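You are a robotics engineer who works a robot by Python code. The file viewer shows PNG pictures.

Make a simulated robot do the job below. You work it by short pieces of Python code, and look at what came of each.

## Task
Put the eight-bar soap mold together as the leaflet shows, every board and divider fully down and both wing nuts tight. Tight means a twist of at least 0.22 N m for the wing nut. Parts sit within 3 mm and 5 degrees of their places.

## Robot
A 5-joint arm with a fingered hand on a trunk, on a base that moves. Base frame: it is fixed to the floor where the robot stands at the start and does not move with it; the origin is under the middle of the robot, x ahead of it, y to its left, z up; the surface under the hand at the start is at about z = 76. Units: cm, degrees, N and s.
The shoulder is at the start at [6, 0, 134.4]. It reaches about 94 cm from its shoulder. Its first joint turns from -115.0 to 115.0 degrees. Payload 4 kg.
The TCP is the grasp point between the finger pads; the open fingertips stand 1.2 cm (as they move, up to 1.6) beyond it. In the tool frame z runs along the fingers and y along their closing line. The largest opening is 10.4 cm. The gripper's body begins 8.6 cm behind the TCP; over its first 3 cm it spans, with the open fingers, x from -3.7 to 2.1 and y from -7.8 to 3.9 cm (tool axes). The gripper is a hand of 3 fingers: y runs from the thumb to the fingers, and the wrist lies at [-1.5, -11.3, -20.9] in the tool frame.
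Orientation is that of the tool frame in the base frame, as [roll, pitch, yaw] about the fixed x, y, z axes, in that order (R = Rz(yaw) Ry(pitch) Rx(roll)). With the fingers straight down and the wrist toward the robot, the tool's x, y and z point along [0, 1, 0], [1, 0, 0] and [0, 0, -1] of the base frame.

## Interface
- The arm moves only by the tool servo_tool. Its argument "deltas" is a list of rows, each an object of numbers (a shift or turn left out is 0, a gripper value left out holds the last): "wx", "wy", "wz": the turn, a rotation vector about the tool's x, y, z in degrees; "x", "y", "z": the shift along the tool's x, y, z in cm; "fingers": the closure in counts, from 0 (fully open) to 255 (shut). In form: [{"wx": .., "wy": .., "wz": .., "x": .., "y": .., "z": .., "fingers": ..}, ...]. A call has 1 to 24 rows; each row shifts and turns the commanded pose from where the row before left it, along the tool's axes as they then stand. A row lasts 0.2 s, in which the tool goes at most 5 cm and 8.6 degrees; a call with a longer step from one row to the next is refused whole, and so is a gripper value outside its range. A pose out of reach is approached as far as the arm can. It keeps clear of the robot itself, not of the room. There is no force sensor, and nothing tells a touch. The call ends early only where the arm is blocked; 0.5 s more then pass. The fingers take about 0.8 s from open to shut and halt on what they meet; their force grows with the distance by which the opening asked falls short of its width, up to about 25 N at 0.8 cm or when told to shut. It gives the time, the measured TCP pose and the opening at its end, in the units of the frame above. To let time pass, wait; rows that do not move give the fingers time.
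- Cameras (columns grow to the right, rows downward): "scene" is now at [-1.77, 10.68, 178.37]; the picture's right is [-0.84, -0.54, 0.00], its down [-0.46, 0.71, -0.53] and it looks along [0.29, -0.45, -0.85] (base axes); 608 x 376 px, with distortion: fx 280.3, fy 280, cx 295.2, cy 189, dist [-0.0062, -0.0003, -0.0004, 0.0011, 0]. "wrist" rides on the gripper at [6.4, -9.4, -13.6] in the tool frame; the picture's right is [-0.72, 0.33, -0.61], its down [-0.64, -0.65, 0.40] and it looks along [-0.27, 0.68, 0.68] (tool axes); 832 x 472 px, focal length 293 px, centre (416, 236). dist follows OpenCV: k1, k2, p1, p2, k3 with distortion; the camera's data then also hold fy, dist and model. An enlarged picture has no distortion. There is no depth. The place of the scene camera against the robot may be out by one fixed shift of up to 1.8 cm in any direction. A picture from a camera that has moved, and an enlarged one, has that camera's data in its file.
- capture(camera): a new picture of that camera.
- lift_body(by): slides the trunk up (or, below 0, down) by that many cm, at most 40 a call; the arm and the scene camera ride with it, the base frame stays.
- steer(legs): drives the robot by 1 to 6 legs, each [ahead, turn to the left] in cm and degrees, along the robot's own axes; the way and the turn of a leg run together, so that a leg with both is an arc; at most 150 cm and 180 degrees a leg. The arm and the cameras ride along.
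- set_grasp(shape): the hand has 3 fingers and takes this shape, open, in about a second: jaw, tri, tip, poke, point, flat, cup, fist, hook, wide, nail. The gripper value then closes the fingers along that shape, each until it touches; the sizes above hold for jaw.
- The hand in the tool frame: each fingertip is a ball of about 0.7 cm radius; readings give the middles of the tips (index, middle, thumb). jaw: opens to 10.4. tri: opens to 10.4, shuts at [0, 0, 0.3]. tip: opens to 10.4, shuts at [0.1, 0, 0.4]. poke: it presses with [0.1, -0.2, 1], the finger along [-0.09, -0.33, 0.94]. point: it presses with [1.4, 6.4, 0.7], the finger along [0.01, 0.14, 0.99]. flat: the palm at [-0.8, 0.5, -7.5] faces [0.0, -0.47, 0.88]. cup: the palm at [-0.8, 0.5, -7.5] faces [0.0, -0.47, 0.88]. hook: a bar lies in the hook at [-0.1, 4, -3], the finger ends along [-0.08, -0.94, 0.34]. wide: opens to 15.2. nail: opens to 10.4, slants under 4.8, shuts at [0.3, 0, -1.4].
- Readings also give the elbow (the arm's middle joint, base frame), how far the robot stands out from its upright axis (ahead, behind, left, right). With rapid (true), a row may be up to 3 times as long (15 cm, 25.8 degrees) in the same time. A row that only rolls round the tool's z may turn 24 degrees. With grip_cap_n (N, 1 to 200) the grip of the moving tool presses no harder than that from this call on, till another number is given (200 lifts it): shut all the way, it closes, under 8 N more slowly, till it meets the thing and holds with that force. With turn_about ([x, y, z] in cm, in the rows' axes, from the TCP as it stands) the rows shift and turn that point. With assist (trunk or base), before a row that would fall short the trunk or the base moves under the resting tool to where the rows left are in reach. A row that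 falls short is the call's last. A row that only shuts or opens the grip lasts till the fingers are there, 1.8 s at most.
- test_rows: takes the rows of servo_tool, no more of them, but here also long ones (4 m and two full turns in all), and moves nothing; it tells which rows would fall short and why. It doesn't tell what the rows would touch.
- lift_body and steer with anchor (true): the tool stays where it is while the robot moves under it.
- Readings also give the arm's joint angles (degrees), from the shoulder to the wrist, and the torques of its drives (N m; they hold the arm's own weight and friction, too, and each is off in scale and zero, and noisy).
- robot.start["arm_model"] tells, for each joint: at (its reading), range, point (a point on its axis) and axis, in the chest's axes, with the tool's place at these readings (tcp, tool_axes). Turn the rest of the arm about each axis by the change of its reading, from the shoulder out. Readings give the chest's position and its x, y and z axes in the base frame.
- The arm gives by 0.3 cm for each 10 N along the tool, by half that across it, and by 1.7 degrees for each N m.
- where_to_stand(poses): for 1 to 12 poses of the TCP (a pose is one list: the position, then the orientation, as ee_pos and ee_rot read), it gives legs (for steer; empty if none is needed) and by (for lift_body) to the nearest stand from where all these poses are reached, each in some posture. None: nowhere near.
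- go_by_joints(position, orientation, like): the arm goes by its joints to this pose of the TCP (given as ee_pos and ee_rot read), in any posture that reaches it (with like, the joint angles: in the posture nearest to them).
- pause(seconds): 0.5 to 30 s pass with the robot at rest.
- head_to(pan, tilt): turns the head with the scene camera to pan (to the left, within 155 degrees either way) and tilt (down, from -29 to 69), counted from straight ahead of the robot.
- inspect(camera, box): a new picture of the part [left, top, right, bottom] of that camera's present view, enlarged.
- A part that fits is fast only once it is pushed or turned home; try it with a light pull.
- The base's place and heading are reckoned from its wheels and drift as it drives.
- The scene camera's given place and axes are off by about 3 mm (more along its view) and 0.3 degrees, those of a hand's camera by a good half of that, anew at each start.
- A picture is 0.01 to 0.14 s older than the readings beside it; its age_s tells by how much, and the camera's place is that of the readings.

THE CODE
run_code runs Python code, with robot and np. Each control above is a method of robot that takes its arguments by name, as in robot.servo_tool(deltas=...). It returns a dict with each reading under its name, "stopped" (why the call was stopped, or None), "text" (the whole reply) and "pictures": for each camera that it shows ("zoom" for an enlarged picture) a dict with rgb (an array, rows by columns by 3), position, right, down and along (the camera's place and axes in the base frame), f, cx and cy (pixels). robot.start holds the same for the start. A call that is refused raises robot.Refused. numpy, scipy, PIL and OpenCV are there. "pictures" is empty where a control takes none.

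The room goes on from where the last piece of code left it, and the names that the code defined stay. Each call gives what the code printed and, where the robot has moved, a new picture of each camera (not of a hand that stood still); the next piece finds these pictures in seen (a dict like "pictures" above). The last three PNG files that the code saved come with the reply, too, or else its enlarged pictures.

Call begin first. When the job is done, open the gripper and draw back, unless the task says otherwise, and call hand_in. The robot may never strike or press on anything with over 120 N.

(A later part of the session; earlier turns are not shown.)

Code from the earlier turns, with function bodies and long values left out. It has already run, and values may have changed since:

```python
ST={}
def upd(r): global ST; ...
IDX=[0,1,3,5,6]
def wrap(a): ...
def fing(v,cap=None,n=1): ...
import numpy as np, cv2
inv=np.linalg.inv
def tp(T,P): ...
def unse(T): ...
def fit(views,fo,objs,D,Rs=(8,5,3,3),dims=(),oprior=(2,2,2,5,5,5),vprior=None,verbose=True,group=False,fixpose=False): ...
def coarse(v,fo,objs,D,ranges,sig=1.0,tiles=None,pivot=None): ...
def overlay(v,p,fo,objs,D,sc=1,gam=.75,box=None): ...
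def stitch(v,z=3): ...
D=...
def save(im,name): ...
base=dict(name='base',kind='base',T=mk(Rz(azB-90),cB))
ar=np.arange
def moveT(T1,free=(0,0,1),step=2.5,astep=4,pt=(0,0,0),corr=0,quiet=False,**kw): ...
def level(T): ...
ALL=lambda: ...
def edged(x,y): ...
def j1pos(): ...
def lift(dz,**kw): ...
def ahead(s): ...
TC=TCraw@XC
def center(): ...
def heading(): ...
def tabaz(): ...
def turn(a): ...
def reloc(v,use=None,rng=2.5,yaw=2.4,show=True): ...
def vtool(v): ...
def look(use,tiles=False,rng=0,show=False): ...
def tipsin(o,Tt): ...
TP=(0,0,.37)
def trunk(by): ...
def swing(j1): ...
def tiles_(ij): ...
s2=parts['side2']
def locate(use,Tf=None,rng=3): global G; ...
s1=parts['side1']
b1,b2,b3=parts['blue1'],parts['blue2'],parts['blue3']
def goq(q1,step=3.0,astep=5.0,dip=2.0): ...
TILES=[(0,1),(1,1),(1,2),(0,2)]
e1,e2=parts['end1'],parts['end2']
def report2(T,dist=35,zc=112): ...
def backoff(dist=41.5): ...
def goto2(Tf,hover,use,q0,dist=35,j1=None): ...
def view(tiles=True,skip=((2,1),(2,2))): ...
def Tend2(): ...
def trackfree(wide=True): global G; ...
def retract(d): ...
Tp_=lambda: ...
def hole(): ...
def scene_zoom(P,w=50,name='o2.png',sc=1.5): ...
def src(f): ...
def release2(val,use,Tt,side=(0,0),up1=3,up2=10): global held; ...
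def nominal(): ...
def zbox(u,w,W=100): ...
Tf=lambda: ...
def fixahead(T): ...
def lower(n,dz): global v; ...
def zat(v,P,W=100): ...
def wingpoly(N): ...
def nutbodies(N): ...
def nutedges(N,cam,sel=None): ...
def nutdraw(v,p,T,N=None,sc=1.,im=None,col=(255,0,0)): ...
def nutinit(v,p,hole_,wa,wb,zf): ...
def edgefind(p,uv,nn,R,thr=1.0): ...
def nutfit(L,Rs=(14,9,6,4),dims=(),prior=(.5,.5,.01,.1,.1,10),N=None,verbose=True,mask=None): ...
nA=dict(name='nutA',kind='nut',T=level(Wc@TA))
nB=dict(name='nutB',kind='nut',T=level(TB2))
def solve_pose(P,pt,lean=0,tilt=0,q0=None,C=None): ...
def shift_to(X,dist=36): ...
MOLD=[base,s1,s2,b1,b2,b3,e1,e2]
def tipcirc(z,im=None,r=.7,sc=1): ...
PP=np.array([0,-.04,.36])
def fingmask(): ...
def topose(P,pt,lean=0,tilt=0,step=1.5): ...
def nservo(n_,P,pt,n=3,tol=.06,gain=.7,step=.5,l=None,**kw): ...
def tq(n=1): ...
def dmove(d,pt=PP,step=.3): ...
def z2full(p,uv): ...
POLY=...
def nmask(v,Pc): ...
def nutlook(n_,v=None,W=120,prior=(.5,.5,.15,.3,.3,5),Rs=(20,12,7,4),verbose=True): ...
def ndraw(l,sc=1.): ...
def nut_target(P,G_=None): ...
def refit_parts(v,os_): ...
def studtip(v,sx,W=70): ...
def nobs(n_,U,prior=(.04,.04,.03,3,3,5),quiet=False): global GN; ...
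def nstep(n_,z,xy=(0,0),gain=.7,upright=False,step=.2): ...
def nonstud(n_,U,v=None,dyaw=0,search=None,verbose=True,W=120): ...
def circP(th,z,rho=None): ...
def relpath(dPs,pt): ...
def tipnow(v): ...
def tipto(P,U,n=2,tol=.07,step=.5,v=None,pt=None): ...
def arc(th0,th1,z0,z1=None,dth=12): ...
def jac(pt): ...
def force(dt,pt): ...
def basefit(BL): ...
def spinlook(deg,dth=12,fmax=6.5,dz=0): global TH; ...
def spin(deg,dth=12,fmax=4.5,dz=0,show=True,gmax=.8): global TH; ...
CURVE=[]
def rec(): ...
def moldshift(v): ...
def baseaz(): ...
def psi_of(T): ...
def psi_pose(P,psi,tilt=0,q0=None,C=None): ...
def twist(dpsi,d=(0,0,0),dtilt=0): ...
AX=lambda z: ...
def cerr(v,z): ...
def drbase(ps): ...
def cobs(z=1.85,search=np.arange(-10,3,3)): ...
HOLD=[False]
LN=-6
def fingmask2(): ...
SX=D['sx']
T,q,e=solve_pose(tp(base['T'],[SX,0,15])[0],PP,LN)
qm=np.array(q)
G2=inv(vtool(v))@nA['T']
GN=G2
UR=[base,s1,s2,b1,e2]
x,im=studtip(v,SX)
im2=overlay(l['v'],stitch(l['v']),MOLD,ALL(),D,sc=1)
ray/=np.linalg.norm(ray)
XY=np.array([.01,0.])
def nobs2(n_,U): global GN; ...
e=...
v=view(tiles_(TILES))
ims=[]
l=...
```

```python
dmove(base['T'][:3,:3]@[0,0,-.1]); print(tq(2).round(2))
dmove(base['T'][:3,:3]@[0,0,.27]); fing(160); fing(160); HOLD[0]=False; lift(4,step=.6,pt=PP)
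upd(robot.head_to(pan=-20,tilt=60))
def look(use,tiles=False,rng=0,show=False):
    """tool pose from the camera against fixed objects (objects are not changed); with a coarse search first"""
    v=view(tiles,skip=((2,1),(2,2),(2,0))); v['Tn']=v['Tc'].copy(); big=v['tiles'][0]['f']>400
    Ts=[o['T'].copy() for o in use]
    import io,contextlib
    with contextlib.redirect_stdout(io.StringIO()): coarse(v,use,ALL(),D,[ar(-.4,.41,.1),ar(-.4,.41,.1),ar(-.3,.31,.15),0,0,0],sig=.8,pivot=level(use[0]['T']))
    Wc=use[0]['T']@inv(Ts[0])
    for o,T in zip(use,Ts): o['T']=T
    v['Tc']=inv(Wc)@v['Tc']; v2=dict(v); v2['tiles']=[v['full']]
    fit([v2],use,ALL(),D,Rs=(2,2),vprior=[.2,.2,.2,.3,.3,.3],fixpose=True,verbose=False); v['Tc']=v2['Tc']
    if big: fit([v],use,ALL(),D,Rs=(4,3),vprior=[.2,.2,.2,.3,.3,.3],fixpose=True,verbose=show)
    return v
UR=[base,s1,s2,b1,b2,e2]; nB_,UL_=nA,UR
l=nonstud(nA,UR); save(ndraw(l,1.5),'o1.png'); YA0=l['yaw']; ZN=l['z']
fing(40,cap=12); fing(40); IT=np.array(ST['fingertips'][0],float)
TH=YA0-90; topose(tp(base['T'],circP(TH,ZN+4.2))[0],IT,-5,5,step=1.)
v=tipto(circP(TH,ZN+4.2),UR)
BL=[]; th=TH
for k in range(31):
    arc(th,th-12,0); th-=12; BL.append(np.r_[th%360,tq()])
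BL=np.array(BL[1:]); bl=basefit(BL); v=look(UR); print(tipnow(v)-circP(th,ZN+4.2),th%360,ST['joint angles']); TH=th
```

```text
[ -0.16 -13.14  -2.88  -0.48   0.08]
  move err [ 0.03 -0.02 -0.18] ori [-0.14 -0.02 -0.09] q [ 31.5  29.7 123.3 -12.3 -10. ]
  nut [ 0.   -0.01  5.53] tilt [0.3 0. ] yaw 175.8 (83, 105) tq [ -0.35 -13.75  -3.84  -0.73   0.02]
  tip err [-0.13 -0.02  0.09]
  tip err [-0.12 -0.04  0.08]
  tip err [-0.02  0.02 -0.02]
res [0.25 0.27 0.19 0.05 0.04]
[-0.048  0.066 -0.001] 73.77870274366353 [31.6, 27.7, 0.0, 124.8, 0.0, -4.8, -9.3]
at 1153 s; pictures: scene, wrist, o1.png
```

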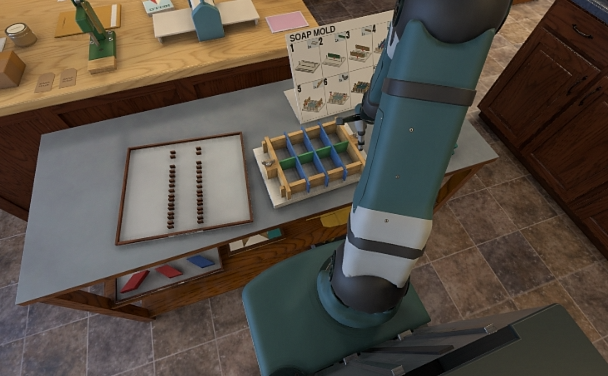

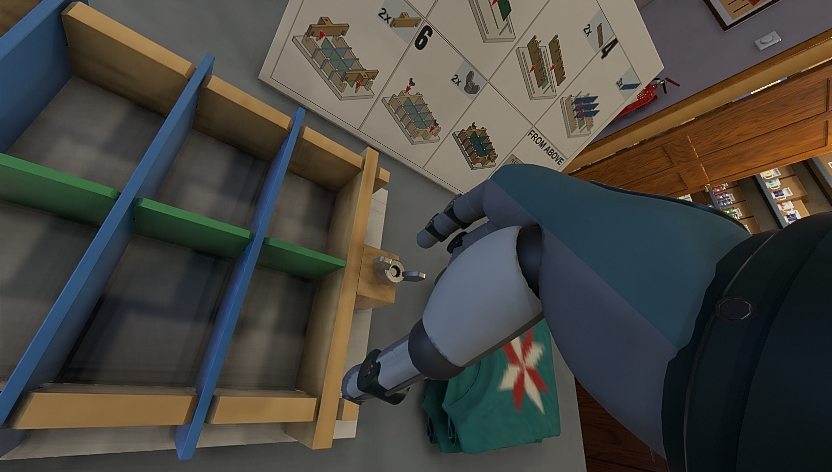

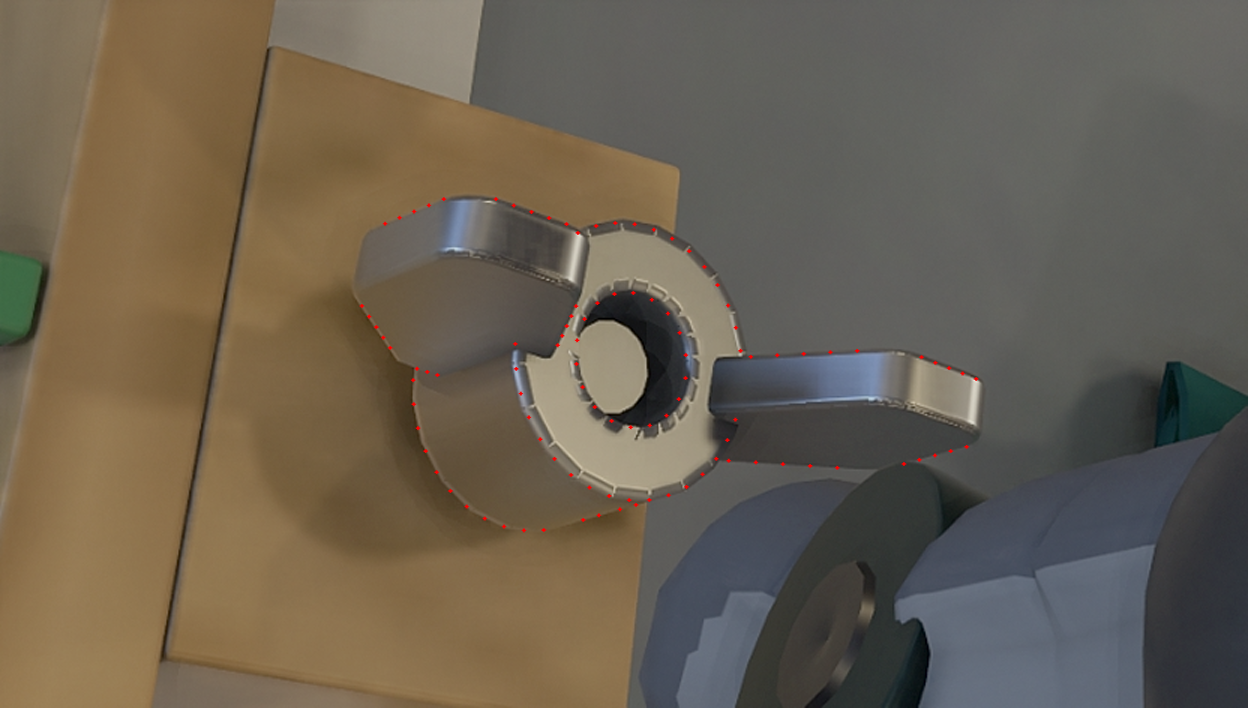

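```python
v=tipto(circP(TH,ZN+1.95),UR,step=.4)
TOT=0
spin(60,fmax=5.8); l=nonstud(nA,UR,search=np.arange(-25,4,4)); ims=[ndraw(l)]
for k in range(2):
    l,hit=spinlook(360,dz=-.125,fmax=5.8); ims.append(ndraw(l))
    if hit: break
save(np.vstack(ims),'o1.png')
```

```text
tip err [-0.05  0.07  2.25]
  tip err [ 0.08 -0.01  0.05]
  tip err [0.07 0.01 0.06]
  (angle, push, |F|, Fz, finger give) [(62, -0.1, 0.6, 0.2, 0.0), (50, 0.6, 1.5, 1.8, 0.0), (38, 1.0, 1.8, 2.3, 0.0), (26, 0.8, 1.5, 1.6, 0.0), (14, 2.3, 2.3, 1.6, 0.18)]
  nut [-0.01 -0.04  5.61] tilt [-0.5 -0.1] yaw 175.9 (88, 100) tq [  0.15 -13.89  -2.88  -0.44   0.01]
  (angle, push, |F|, Fz, finger give) [(2, 1.8, 2.2, -0.1, 0.11), (350, 4.3, 4.9, 2.5, 0.09), (338, 2.9, 3.2, 0.9, 0.07), (326, 4.3, 4.4, 1.6, 0.14), (314, 2.6, 3.0, -0.0, 0.14), (302, 3.0, 3.8, 1.4, 0.14), (290, 2.8, 3.2, 0.8, 0.14), (278, 1.6, 2.2, 0.2, 0.23), (266, 2.1, 3.0, 1.1, 0.15), (254, 2.2, 3.8, 1.9, 0.06), (242, 1.8, 2.0, -0.9, 0.14), (230, 1.9, 2.7, 1.3, 0.1), (218, 2.6, 2.9, 0.1, 0.1), (206, 1.3, 3.0, 1.7, 0.03), (194, 0.2, 2.2, 2.3, 0.2), (182, -1.1, 2.0, 3.7, 0.09), (170, 0.4, 1.1, 2.3, 0.21), (158, 1.8, 1.8, 0.6, 0.1), (146, 0.7, 1.1, 1.1, 0.11), (134, 0.0, 1.0, 1.2, 0.18), (122, -0.1, 1.3, -0.0, 0.04), (110, 1.0, 1.1, 1.8, 0.13), (98, 0.9, 1.8, -0.4, 0.08), (86, 1.8, 1.9, -0.2, 0.11), (74, 1.7, 1.7, -0.0, 0.1), (62, 2.5, 2.6, 0.2, 0.05), (50, 2.9, 2.9, 1.3, 0.19), (38, 1.6, 1.7, 0.5, 0.14), (26, 2.8, 2.9, 0.8, 0.26), (14, 3.2, 3.3, 0.2, 0.22)]
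  nut [-0.01 -0.04  5.48] tilt [-0.4 -0.1] yaw 174.3 (92, 100) tq [  0.55 -12.97  -2.27   0.02   0.04]
  TH 14 hit False tip in nut [-1.64 -0.82  1.87] circle err [-0.07  0.18] base shift [-0.15  0.17 -0.04]
  (angle, push, |F|, Fz, finger give) [(2, 3.7, 3.7, 2.6, 0.09), (350, 3.3, 3.9, 1.2, 0.09), (338, 2.9, 3.7, 0.8, 0.15), (326, 3.1, 3.8, 1.3, 0.13), (314, 3.5, 3.8, 1.8, 0.13), (302, 1.9, 2.0, -1.2, 0.06), (290, 3.1, 3.7, 1.2, 0.06), (278, 3.7, 4.6, 1.8, 0.13), (266, 2.2, 3.2, 1.4, 0.13), (254, 2.1, 2.7, -0.0, 0.02), (242, 1.9, 2.5, 0.3, 0.2), (230, 1.0, 2.2, 1.9, 0.08), (218, 1.6, 2.4, 0.6, 0.1), (206, 2.5, 3.1, -0.0, 0.1), (194, -0.2, 1.3, 1.9, 0.1), (182, -0.3, 2.4, 2.1, 0.1), (170, 1.2, 2.2, 0.7, 0.17), (158, 1.2, 1.5, 0.9, 0.08), (146, -0.1, 0.7, 1.7, 0.13), (134, 0.7, 0.7, 0.7, 0.04), (122, 0.9, 0.9, 1.5, 0.04), (110, 0.8, 0.9, 0.8, 0.04), (98, 0.9, 1.2, 0.7, 0.04), (86, 1.5, 2.0, 2.5, 0.11), (74, 2.4, 2.4, 2.0, 0.08), (62, 2.4, 2.5, 1.2, 0.08), (50, 2.8, 3.4, -0.8, 0.12), (38, 2.4, 2.5, 1.1, 0.07), (26, 4.5, 4.6, 2.6, 0.15), (14, 3.9, 4.0, 2.0, 0.15)]
  nut [-0.01 -0.04  5.36] tilt [-0.5 -0.1] yaw 175.2 (93, 98) tq [  0.83 -13.74  -2.3   -0.21   0.08]
  TH 14 hit False tip in nut [-1.68 -0.69  1.82] circle err [-0.05  0.07] base shift [-0.03  0.08  0.12]
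at 1196 s; pictures: scene, wrist, o1.png
```

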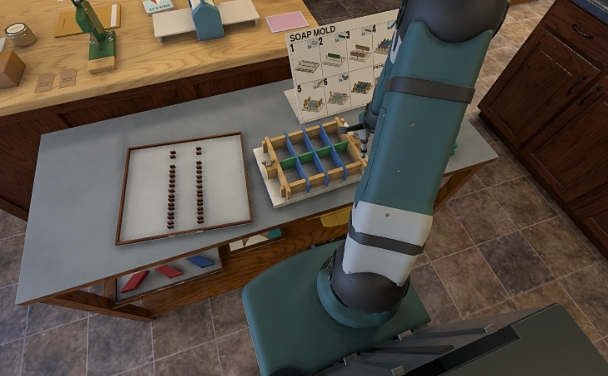

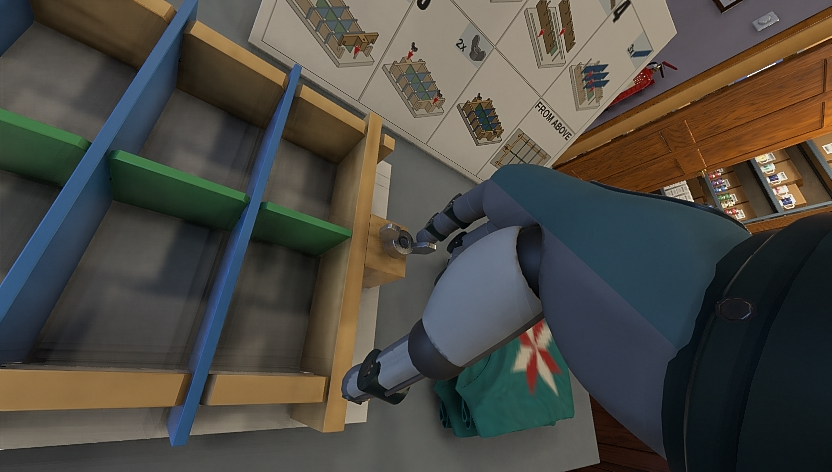

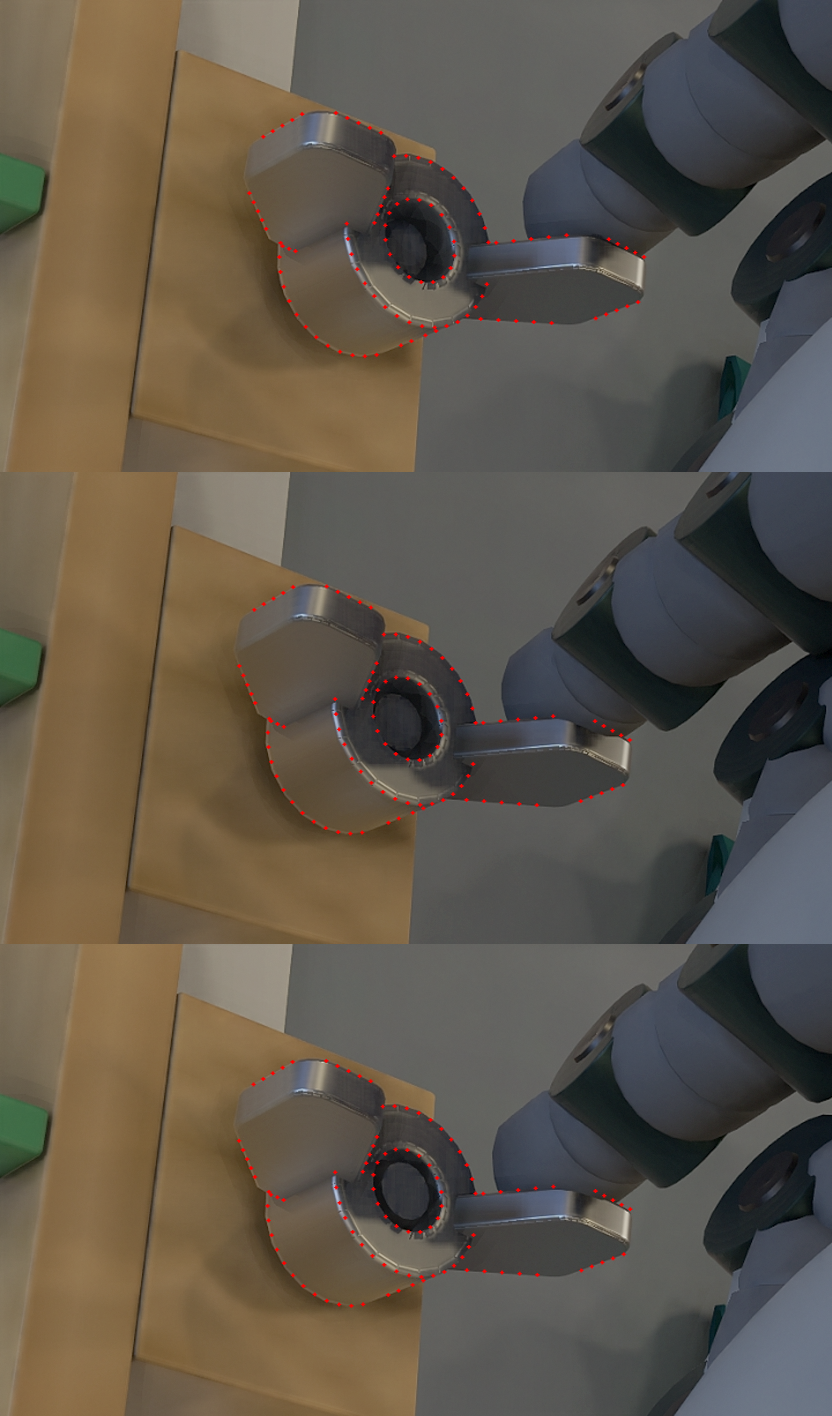

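```python
ims=[]
for deg,dth in ((360,12),(360,12),(100,10)):
    l,hit=spinlook(deg,dth=dth,dz=-.125*deg/360,fmax=6.2); ims.append(ndraw(l))
    if hit: break
save(np.vstack(ims),'o1.png')
```

```text
(angle, push, |F|, Fz, finger give) [(2, 4.5, 4.9, 2.2, 0.12), (350, 2.7, 3.4, 0.1, 0.12), (338, 3.5, 4.1, 2.2, 0.12), (326, 3.5, 3.8, 1.9, 0.12), (314, 2.9, 4.2, 1.8, 0.1), (302, 2.7, 3.4, 0.2, 0.09), (290, 2.7, 3.3, 0.9, 0.12), (278, 1.9, 2.2, 0.2, 0.23), (266, 1.4, 2.1, 1.5, 0.17), (254, 1.8, 4.2, 2.6, 0.07), (242, 1.2, 2.9, 1.7, 0.1), (230, -0.1, 2.6, 2.8, 0.1), (218, 1.0, 2.2, 1.4, 0.1), (206, 1.3, 2.6, 1.0, 0.1), (194, 0.9, 2.0, 1.6, 0.06), (182, 1.0, 1.7, 0.7, 0.14), (170, -0.4, 1.1, 2.2, 0.14), (158, 0.4, 1.2, 1.6, 0.14), (146, 1.0, 1.5, 1.1, 0.2), (134, 1.5, 1.5, 0.6, 0.05), (122, 1.3, 1.3, 1.6, 0.05), (110, -0.5, 0.9, 1.5, 0.05), (98, 1.7, 1.8, 1.0, 0.05), (86, 1.8, 1.9, 0.8, 0.1), (74, 2.4, 2.4, 1.0, 0.16), (62, 2.8, 2.8, 0.6, 0.04), (50, 3.1, 3.1, 1.8, 0.04), (38, 1.9, 2.0, -0.0, 0.18), (26, 2.9, 2.9, 1.5, 0.25), (14, 3.5, 3.5, 0.2, 0.17)]
  nut [-0.02 -0.03  5.23] tilt [-0.5  0.1] yaw 173.4 (88, 99) tq [  0.58 -12.91  -2.02   0.     0.02]
  TH 14 hit False tip in nut [-1.52 -0.77  1.93] circle err [-0.2   0.13] base shift [-0.1   0.07  0.14]
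  (angle, push, |F|, Fz, finger give) [(2, 3.4, 3.5, -0.2, 0.1), (350, 4.7, 5.3, 2.4, 0.08), (338, 4.0, 4.6, 2.3, 0.08), (326, 4.7, 5.1, 2.5, 0.08), (314, 3.6, 4.2, 2.1, 0.14), (302, 3.3, 4.0, 2.3, 0.24), (290, 3.1, 3.7, 0.7, 0.13), (278, 2.5, 3.9, 2.4, 0.09), (266, 1.8, 3.1, 1.2, 0.06), (254, 1.7, 3.4, 2.3, 0.13), (242, 1.7, 2.5, 0.9, 0.22), (230, 3.3, 3.7, -0.5, 0.07), (218, 0.8, 2.9, 2.3, 0.05), (206, -0.3, 0.8, 1.0, 0.27), (194, -0.9, 1.0, 1.7, 0.46), (182, 1.0, 1.5, 0.7, 0.55), (170, 1.4, 1.5, 0.5, 0.32), (158, -0.1, 0.8, 1.7, 0.12), (146, 0.4, 1.3, 0.9, 0.21), (134, 1.7, 1.8, 0.3, 0.13), (122, 0.6, 1.2, 0.4, 0.16), (110, 0.4, 0.5, 0.6, 0.04), (98, 2.5, 2.5, -0.5, 0.06), (86, 1.2, 1.2, 0.4, 0.06), (74, 2.5, 2.5, 0.8, 0.06), (62, 1.7, 2.2, 0.1, 0.12), (50, 3.3, 3.4, 3.4, 0.12), (38, 2.4, 2.6, 1.0, 0.1), (26, 4.6, 4.8, 2.8, 0.22), (14, 5.2, 5.6, 2.7, 0.22)]
  nut [-0.   -0.04  5.1 ] tilt [-0.5  0. ] yaw 174.7 (77, 101) tq [  1.65 -13.87  -1.86  -0.27   0.01]
  TH 14 hit False tip in nut [-1.34 -0.82  1.88] circle err [-0.37  0.22] base shift [-0.11  0.19 -0.04]
  (angle, push, |F|, Fz, finger give) [(4, 4.8, 5.0, 1.1, 0.22), (354, 4.9, 5.9, 0.7, 0.27), (344, 8.0, 9.7, 4.4, 0.22)]
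  nut [-0.02 -0.03  5.09] tilt [ 0.  -0.2] yaw 149.1 (87, 106) tq [  1.66 -13.37  -0.13   0.66  -0.02]
  TH 344 hit True tip in nut [-1.46 -0.69  1.99] circle err [-0.15  0.3 ] base shift [-0.03  0.11 -0.01]
at 1236 s; pictures: scene, wrist, o1.png
```

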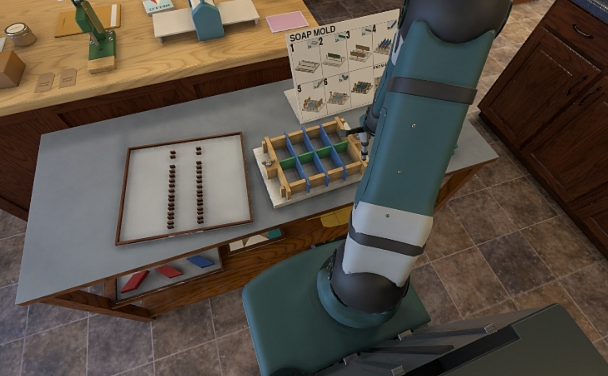

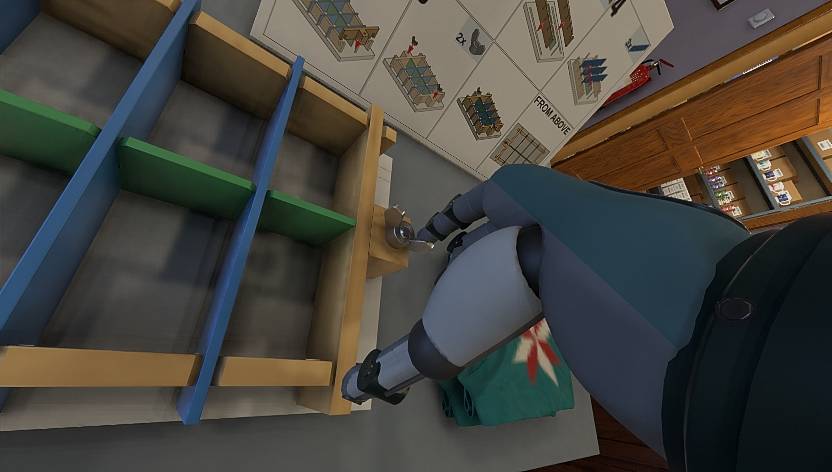

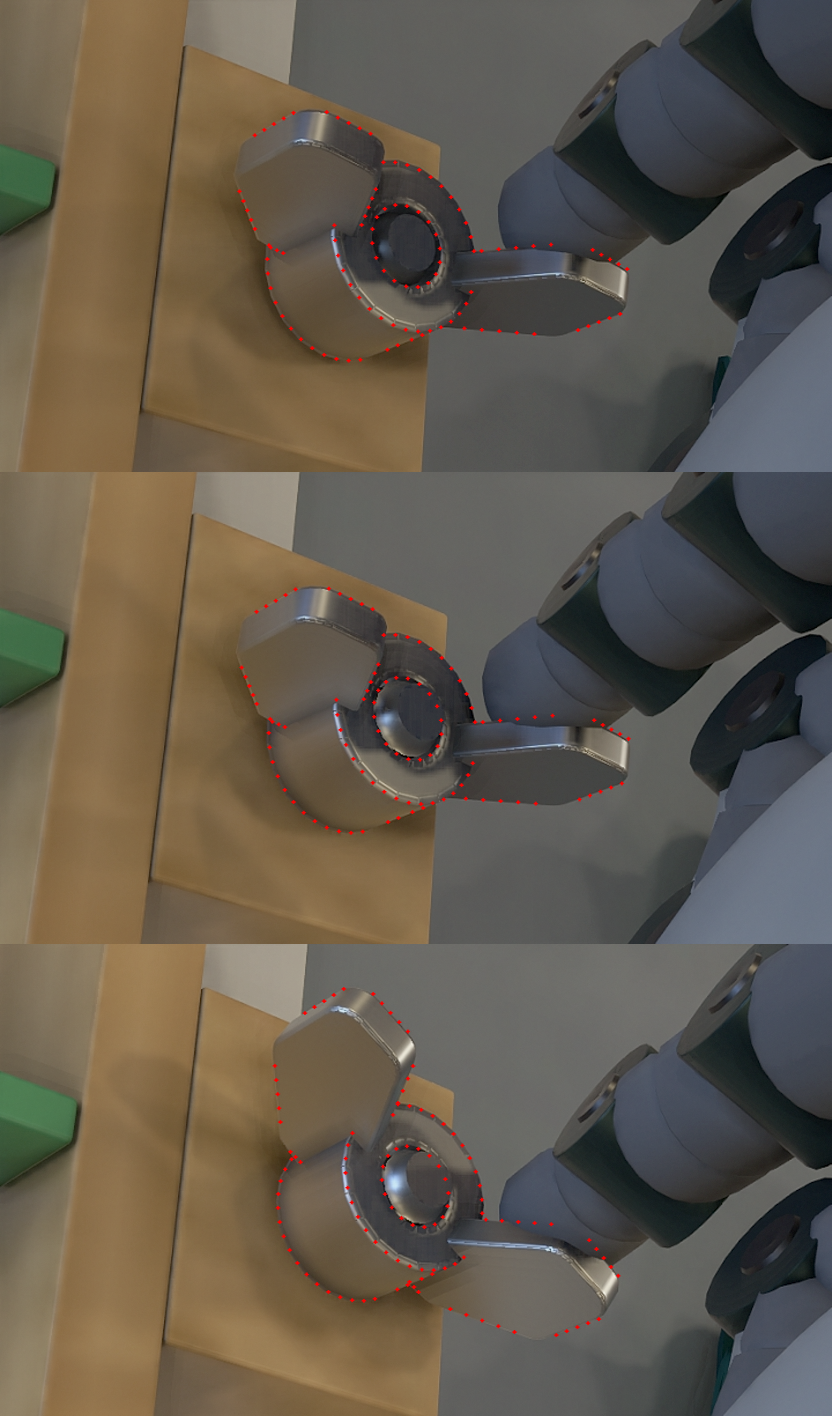

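```python
CURVE_B=CURVE; CURVE=[]
l,F=rec(); ms0,my0=moldshift(l['v'])
for k in range(6):
    arc(TH,TH-6,0); TH-=6; l,F=rec(); ms,my=moldshift(l['v'])
    if np.linalg.norm(F[:2])>14.5 or abs(my-my0)>.25 or np.linalg.norm((ms-ms0)[:2])>.22: break
save(ndraw(l,1.5),'o1.png')
```

```text
yaw 143.5 F [-1.8 -9.1  2.3] normal 8.4 torque 0.124 tip [-1.39 -0.66  1.95] mold [0.01 0.02 0.01] 0.0 [0.06, 5.11, 0.41]
  yaw 137.0 F [-2.3 -9.6  2.1] normal 8.6 torque 0.140 tip [-1.53 -0.64  2.05] mold [-0.03  0.14 -0.02] -0.08 [-0.01, 5.05, 0.37]
  yaw 135.3 F [-3.7 -9.8  1.7] normal 9.6 torque 0.168 tip [-1.68 -0.66  1.98] mold [ 0.1  -0.03  0.05] -0.11 [-0.05, 5.05, 0.46]
  yaw 133.0 F [-4.5 -9.1  2.5] normal 9.5 torque 0.162 tip [-1.64 -0.61  2.1 ] mold [ 0.03 -0.15  0.04] -0.46 [-0.02, 5.03, 0.37]
at 1245 s; pictures: scene, wrist, o1.png
```

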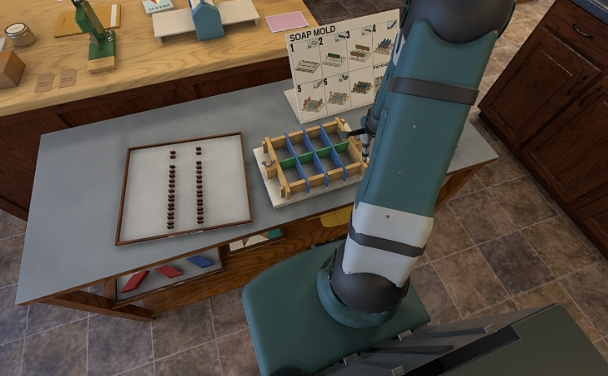

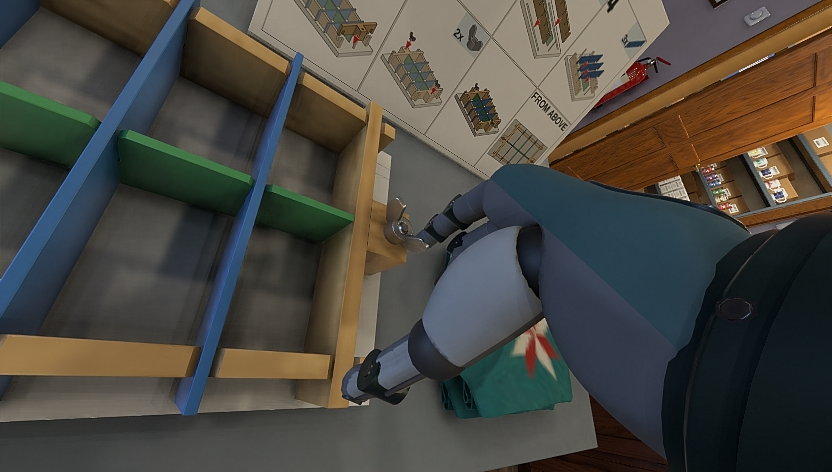

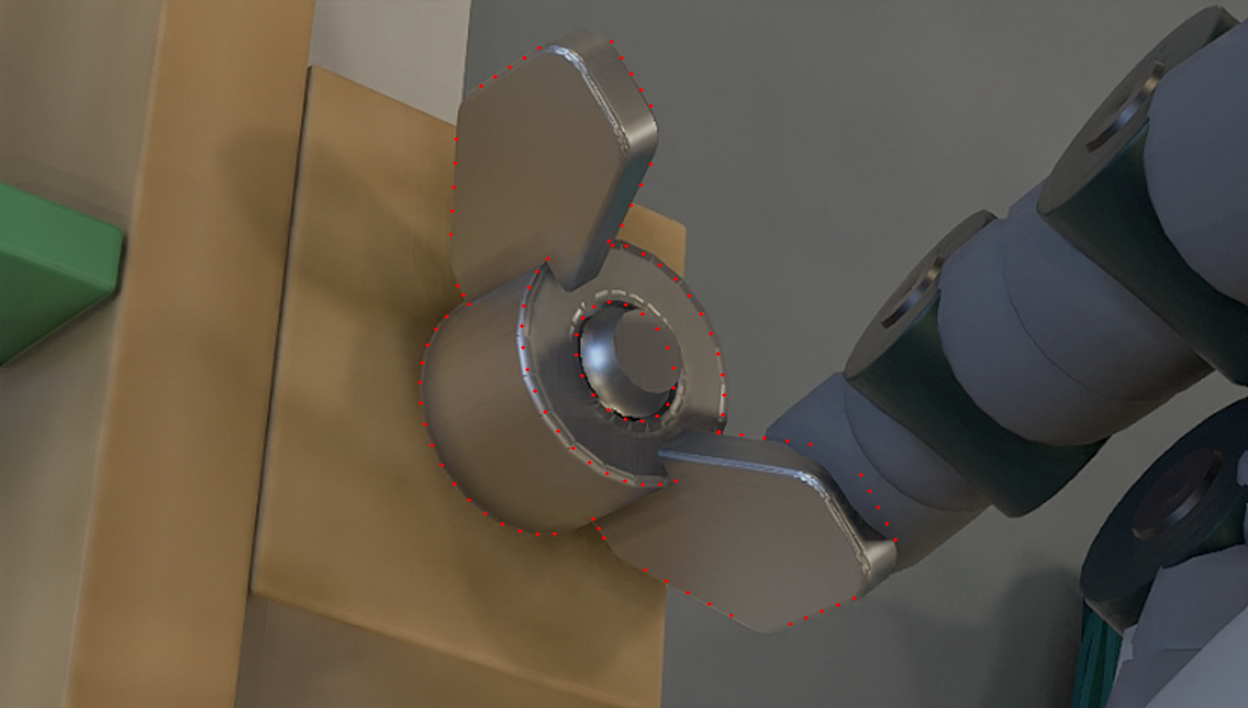

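```python
arc(TH,TH+40,0); TH+=40; lift(6,step=.8,pt=IT)
v=locate(MOLD,rng=.5); l=nonstud(nA,UR)
trunk(16); q=np.array(ST['joint angles']); goq([q[0],34,0,112,0,0,0],step=2,dip=6); swing(0); print(ST['ee_pos'])
backoff(); turn(wrap(tabaz()-90-heading())); swing(-55)
ahead(75-tp(inv(base['T']),center())[0][0]); print(ST['stands out'])
turn(wrap(tabaz()-heading())); ahead(edged(*center()[:2])-36); upd(robot.head_to(pan=40,tilt=55))
T,q,e=solve_pose(tp(base['T'],[SX+2,-2,28])[0],TP); print(q[IDX].round(1),e); swing(q[0]); goq(q,step=2,dip=3)
v=locate(MOLD,rng=4)
im=overlay(v,stitch(v),MOLD,ALL(),D,sc=1)
for n_ in (nA,nB): nutdraw(v,stitch(v),n_['T'],im=im,col=(0,255,0))
save(im[300:,200:1700],'o1.png')
print('j1',tp(inv(base['T']),j1pos()).round(1),wrap(heading()-tabaz()),edged(*center()[:2]))
```

```text
move err [ 0.07  0.16 -0.08] ori [-0.08  0.07  0.1 ] q [ 33.5  21.9 126.7  -1.2  -8.8]
  coarse [ 0.   -0.25  0.    0.    0.    0.  ] score 2.64
  coarse [-0.1  0.1  0.   0.   0.  -0.4] score 3.59
  fit base inl 111/123 med 0.44
  fit side1 inl 135/160 med 0.57
  fit side2 inl 179/208 med 0.54
  fit blue1 inl 96/124 med 0.49
  fit blue2 inl 121/144 med 0.55
  fit blue3 inl 24/45 med 1.17
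  fit end2 inl 154/196 med 0.48
  d base [ 0.023  0.008 -0.028 -0.233 -0.04  -0.105] sd [0.003 0.004 0.008 0.048 0.042 0.013]
  reloc shift [-0.08 -0.14 -0.03  0.   -0.   -0.5 ]
  nut [-0.01 -0.    5.04] tilt [-0.5 -0.5] yaw 133.3 (101, 114) tq [ -0.38 -12.55  -4.24  -0.65   0.06]
[39.6, -67.12, 105.2]
  drove -5.84 [-25.55, -51.28, -15.0] None
  turned -90.96 [-25.4, -51.11, -106.0] None
  drove 85.63 [-48.12, -131.58, -104.9] None
[40.9, 28.6, 51.7, 32.6]
  turned 89.4 [-48.65, -131.45, -13.5] None
  drove 5.48 [-43.05, -132.77, -13.3] None
[-48.7  51.1  76.7  15.2   0. ] 1.1156328341138111e-09
  coarse [-2.25 -2.25  0.    0.    0.    0.  ] score 2.84
  coarse [ 0.   0.  -0.1  0.   0.   0.2] score 3.17
  fit base inl 206/245 med 0.52
  fit side1 inl 274/288 med 0.31
  fit side2 inl 245/276 med 0.29
  fit blue1 inl 180/196 med 0.32
  fit blue2 inl 173/199 med 0.33
  fit blue3 inl 153/181 med 0.26
  fit end1 inl 175/212 med 0.56
  fit end2 inl 174/233 med 0.63
  d base [ 0.011 -0.022  0.061  0.065  0.244  0.059] sd [0.007 0.004 0.012 0.052 0.048 0.016]
  reloc shift [-2.24 -2.27 -0.04  0.    0.    0.26]
j1 [[ 74.6 -44.   49.7]] 2.2839007963298172 34.138122535081315
at 1281 s; pictures: scene, wrist, o1.png
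```

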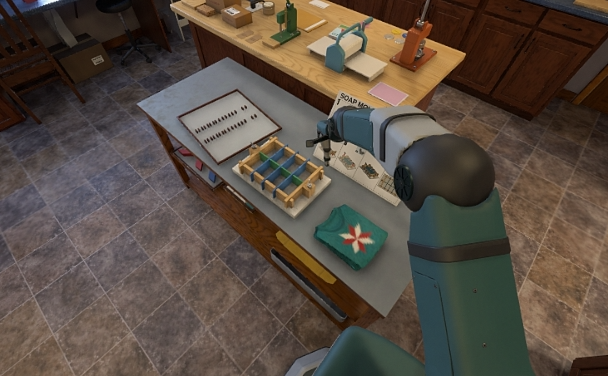

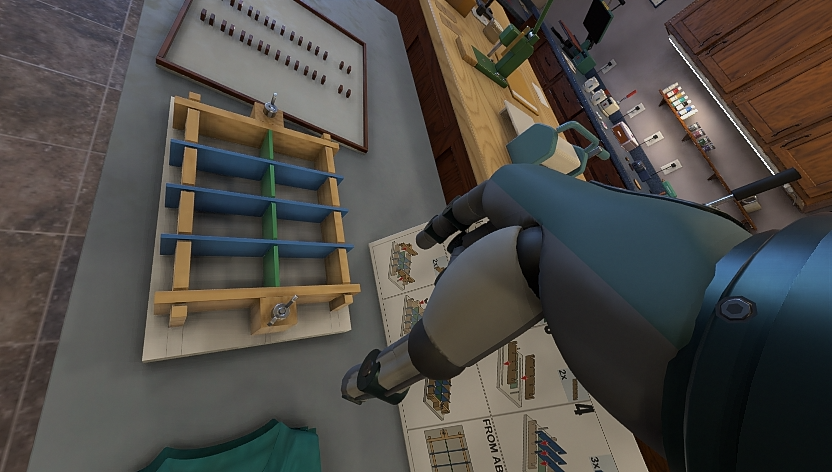

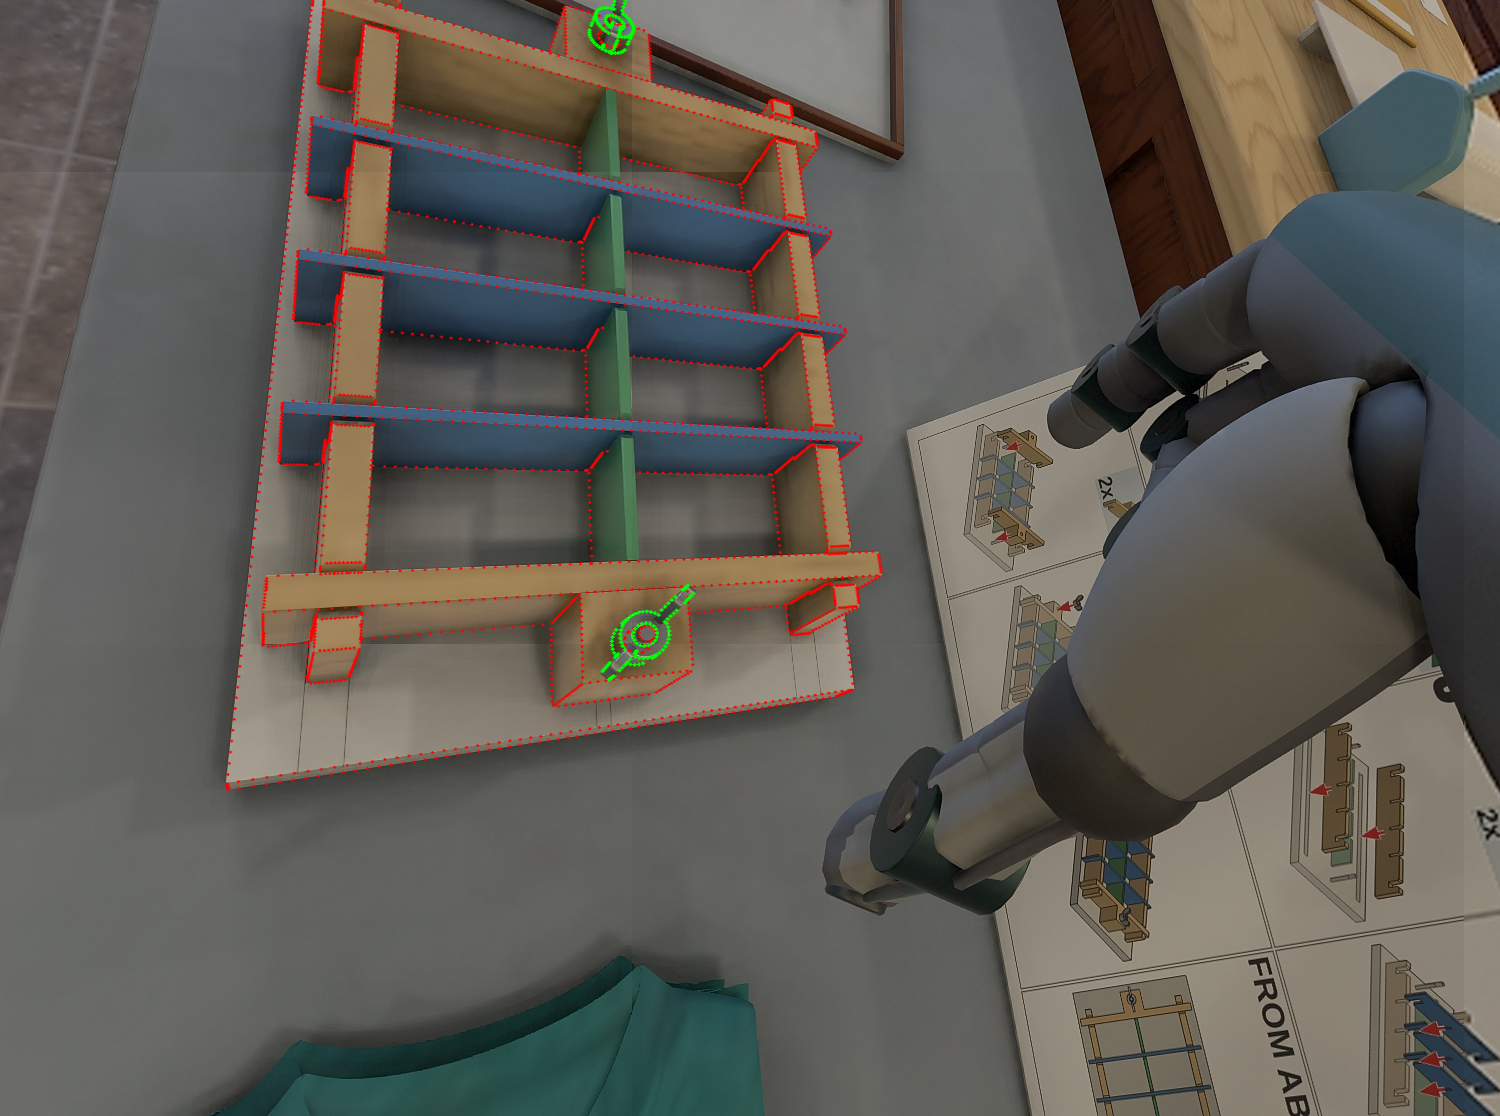

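```python
fing(200,cap=25); fing(200); FT0=np.array(ST['fingertips'])[[0,2]]; PC=FT0.mean(0); print(FT0)
def psi_of(T): y=(inv(base['T'])@T)[:3,1]; return np.degrees(np.arctan2(y[1],y[0]))%360,np.degrees(np.arcsin(-y[2]))
ZN=5.05; XY=np.array([.0,-.01])
topose(tp(base['T'],AX(22))[0],PC,step=2); trunk(113-ST['chest position'][2])
v=locate(MOLD,rng=.75); UR=[base,s1,s2,b1,b2,b3,e2]; nB_,UL_=nA,UR
for ps in (181,150,125,105): print(ps,psi_pose(AX(1.85),ps)[1][IDX].round(1))
T,q=psi_pose(AX(5.2),181); moveT(T,free=T[:3,1],pt=tuple(PC),step=1.)
v=look(UR); e,(ps,tl)=cerr(v,5.2); twist(181-ps,-e,-tl); DR=[]
for k in range(9):
    v=look(UR); e,(ps,tl)=cerr(v,5.2); t=tq(3); DR.append(np.r_[ps,t]); print(round(ps,1),round(tl,1),e.round(2),t.round(2))
    if k<8: twist(-9.4,-.6*e,-.6*tl)
DR=np.array(DR)
```

```text
[[ 0.01  1.74  0.43]
 [ 0.04 -1.88  0.3 ]]
  coarse [0. 0. 0. 0. 0. 0.] score 2.93
  coarse [ 0.1 -0.1  0.2  0.   0.   0. ] score 3.53
  fit base inl 97/174 med 0.99
  fit side1 inl 252/279 med 0.38
  fit side2 inl 153/157 med 0.28
  fit blue1 inl 127/145 med 0.29
  fit blue2 inl 148/162 med 0.29
  fit blue3 inl 150/167 med 0.33
  fit end1 inl 132/187 med 0.94
  fit end2 inl 112/187 med 1.03
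  d base [-0.056  0.035 -0.06  -0.106  0.073  0.05 ] sd [0.005 0.003 0.007 0.034 0.033 0.013]
  reloc shift [ 0.04 -0.06  0.14 -0.   -0.    0.05]
181 [-53.5  59.7  76.9  -4.9 -47.8]
150 [-51.4  62.9  64.5  15.1  -9.2]
125 [-50.   61.6  68.9  10.6  20.4]
105 [-49.2  59.6  80.1  -7.2  46.5]
  move err [ 0.17 -0.04 -0.01] ori [-0.19 -0.08  0.08] q [-53.4  55.8  78.   -2.1 -48. ]
181.1 0.1 [ 0.01  0.06 -0.01] [ -0.29 -20.43  -5.5   -0.82   0.09]
171.5 -0.1 [ 0.02 -0.04  0.04] [ -0.27 -20.94  -5.73  -0.79   0.06]
162.3 0.1 [-0.05  0.05  0.06] [ -0.39 -21.35  -5.64  -0.74   0.04]
152.9 -0.3 [ 0.11 -0.05 -0.09] [ -0.58 -20.91  -5.73  -0.68   0.08]
143.3 0.1 [ 0.01 -0.   -0.09] [ -0.47 -21.21  -5.98  -0.7    0.04]
134.0 -0.3 [-0.01  0.05 -0.06] [ -0.66 -21.01  -5.92  -0.7    0.03]
124.4 0.1 [0.   0.01 0.02] [ -0.58 -20.81  -5.95  -0.77   0.02]
115.2 -0.0 [ 0.09 -0.06  0.06] [ -0.63 -20.37  -5.68  -0.78   0.02]
105.8 -0.2 [-0.    0.04 -0.06] [ -0.74 -20.21  -5.22  -0.82   0.02]
at 1306 s; pictures: scene, wrist, 3237_zoom.png, 3238_zoom.png, 3239_zoom.png
```

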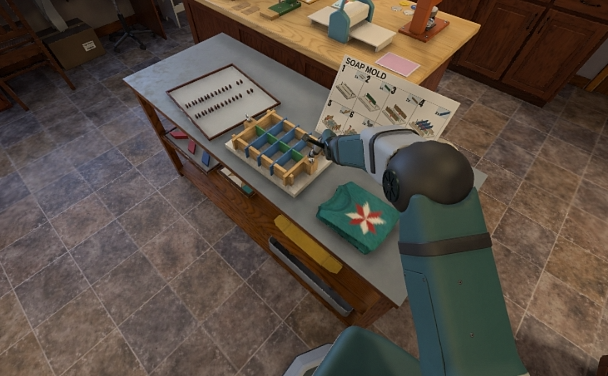

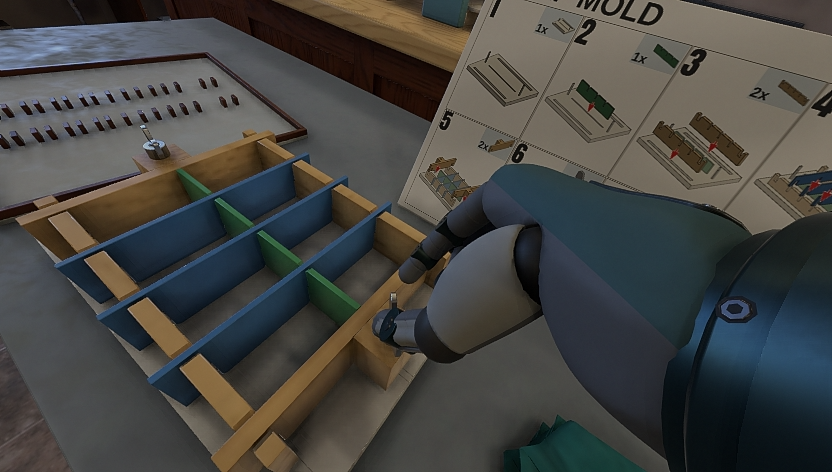

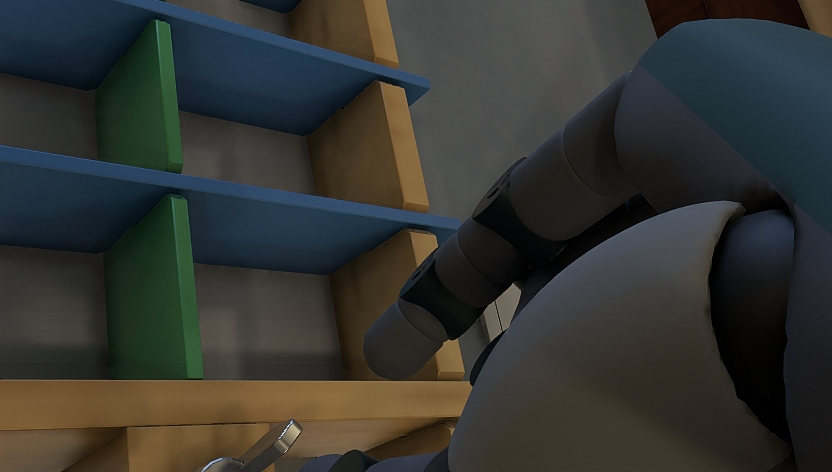

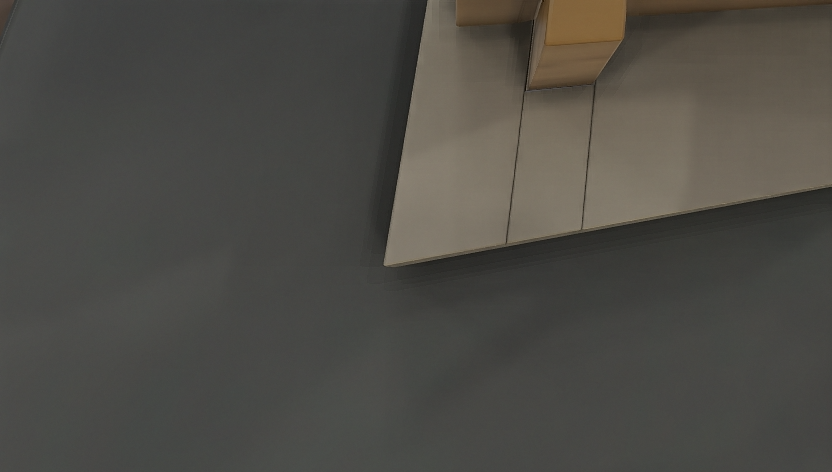

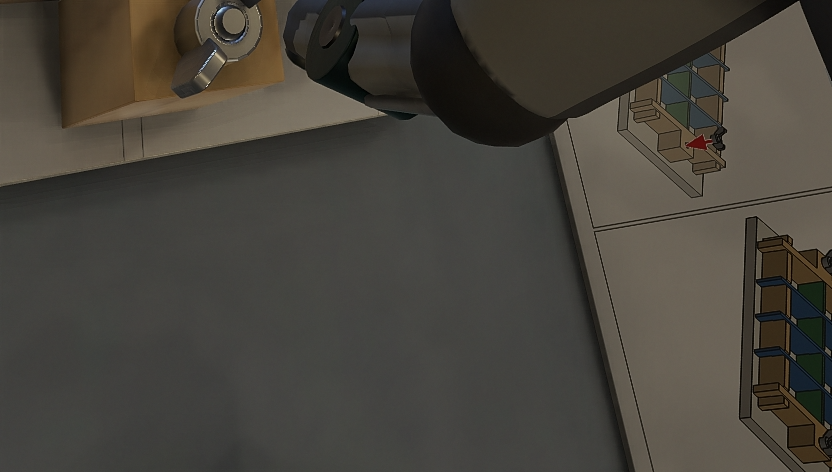

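```python
def drbase(ps): 
    m=DR[:,0].mean(); A=lambda p:np.c_[np.ones(len(p)),(p-m)/50,((p-m)/50)**2]; return (A(np.array([ps]))@np.linalg.lstsq(A(DR[:,0]),DR[:,1:],rcond=None)[0])[0]
twist(75); v=look(UR); e,(ps,tl)=cerr(v,3.5); twist(181-ps,-e,-tl)
v=look(UR); e,(ps,tl)=cerr(v,1.85); print(e.round(2),ps,tl); twist(0,-e,-tl)
l,e,ps,tl,W=cobs(search=[0]); ims=[ndraw(l)]
twist(-12,-.5*e,-.5*tl); l,e,ps,tl,W=cobs()
for d in (-7,-6,-6,-6,-6):
    sh_=np.r_[-np.clip(W[:2]*.025,-.15,.15),-.5*e[2]] if np.linalg.norm(W[:2])>1.5 else -.4*e
    twist(d,sh_,-.5*tl); l,e,ps,tl,W=cobs()
    if np.linalg.norm(W[:2])>7.5: break
ims.append(ndraw(l)); save(np.vstack(ims),'o1.png')
```

```text
[0.02 0.12 1.58] 181.38185132314993 -0.012554683938996317
  psi 181.5 tilt -0.1 ctr [-0.02 -0.09  0.06] | yaw 134.2 (64, 83) | F [ 0.4 -0.5  0.4] Mz 0.06 dJ7 -0.03 | tips [[1.27, 1.37, 1.78], [-1.25, -1.23, 1.93]] give [[0.0, 0.0, 0.0], [0.0, 0.0, 0.0]] mold -0.23
  psi 169.5 tilt 0.2 ctr [-0.06 -0.03 -0.  ] | yaw 133.7 (58, 72) | F [-0.2 -0.3  0. ] Mz 0.03 dJ7 -0.01 | tips [[1.56, 1.08, 1.69], [-1.42, -0.97, 1.89]] give [[0.0, 0.0, 0.0], [0.0, 0.0, 0.0]] mold -0.21
  psi 162.5 tilt -0.3 ctr [ 0.04 -0.02 -0.03] | yaw 133.5 (64, 72) | F [-1.  -2.4  0.4] Mz -0.03 dJ7 0.13 | tips [[1.61, 0.81, 1.66], [-1.57, -0.89, 1.82]] give [[0.0, 0.0, 0.0], [0.0, 0.01, 0.0]] mold -0.16
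  psi 156.6 tilt 0.2 ctr [ 0.12 -0.02 -0.01] | yaw 126.0 (53, 77) | F [-1.6 -3.7  0.6] Mz -0.14 dJ7 0.27 | tips [[1.53, 0.84, 1.85], [-1.7, -1.01, 1.8]] give [[-0.06, 0.1, -0.09], [-0.04, -0.01, 0.0]] mold -0.11
  psi 150.7 tilt -0.0 ctr [0.06 0.04 0.04] | yaw 128.0 (65, 81) | F [1.2 3.1 1.1] Mz -0.12 dJ7 -0.02 | tips [[1.59, 0.6, 1.82], [-1.59, -1.05, 2.02]] give [[0.06, -0.09, -0.09], [-0.28, -0.05, -0.08]] mold -0.16
  psi 144.8 tilt -0.2 ctr [ 0.07 -0.05  0.06] | yaw 125.4 (60, 83) | F [2.5 1.9 0.4] Mz -0.17 dJ7 0.01 | tips [[1.59, 0.69, 1.84], [-1.64, -0.97, 1.83]] give [[0.14, -0.02, -0.12], [-0.38, 0.0, 0.08]] mold -0.09
  psi 138.7 tilt -0.0 ctr [ 0.05 -0.07  0.01] | yaw 121.9 (72, 82) | F [ 2.7  0.8 -1.2] Mz -0.24 dJ7 0.07 | tips [[1.55, 0.55, 1.77], [-1.63, -0.99, 1.77]] give [[0.11, -0.14, -0.12], [-0.47, -0.01, 0.03]] mold 0.01
at 1330 s; pictures: scene, wrist, o1.png
```

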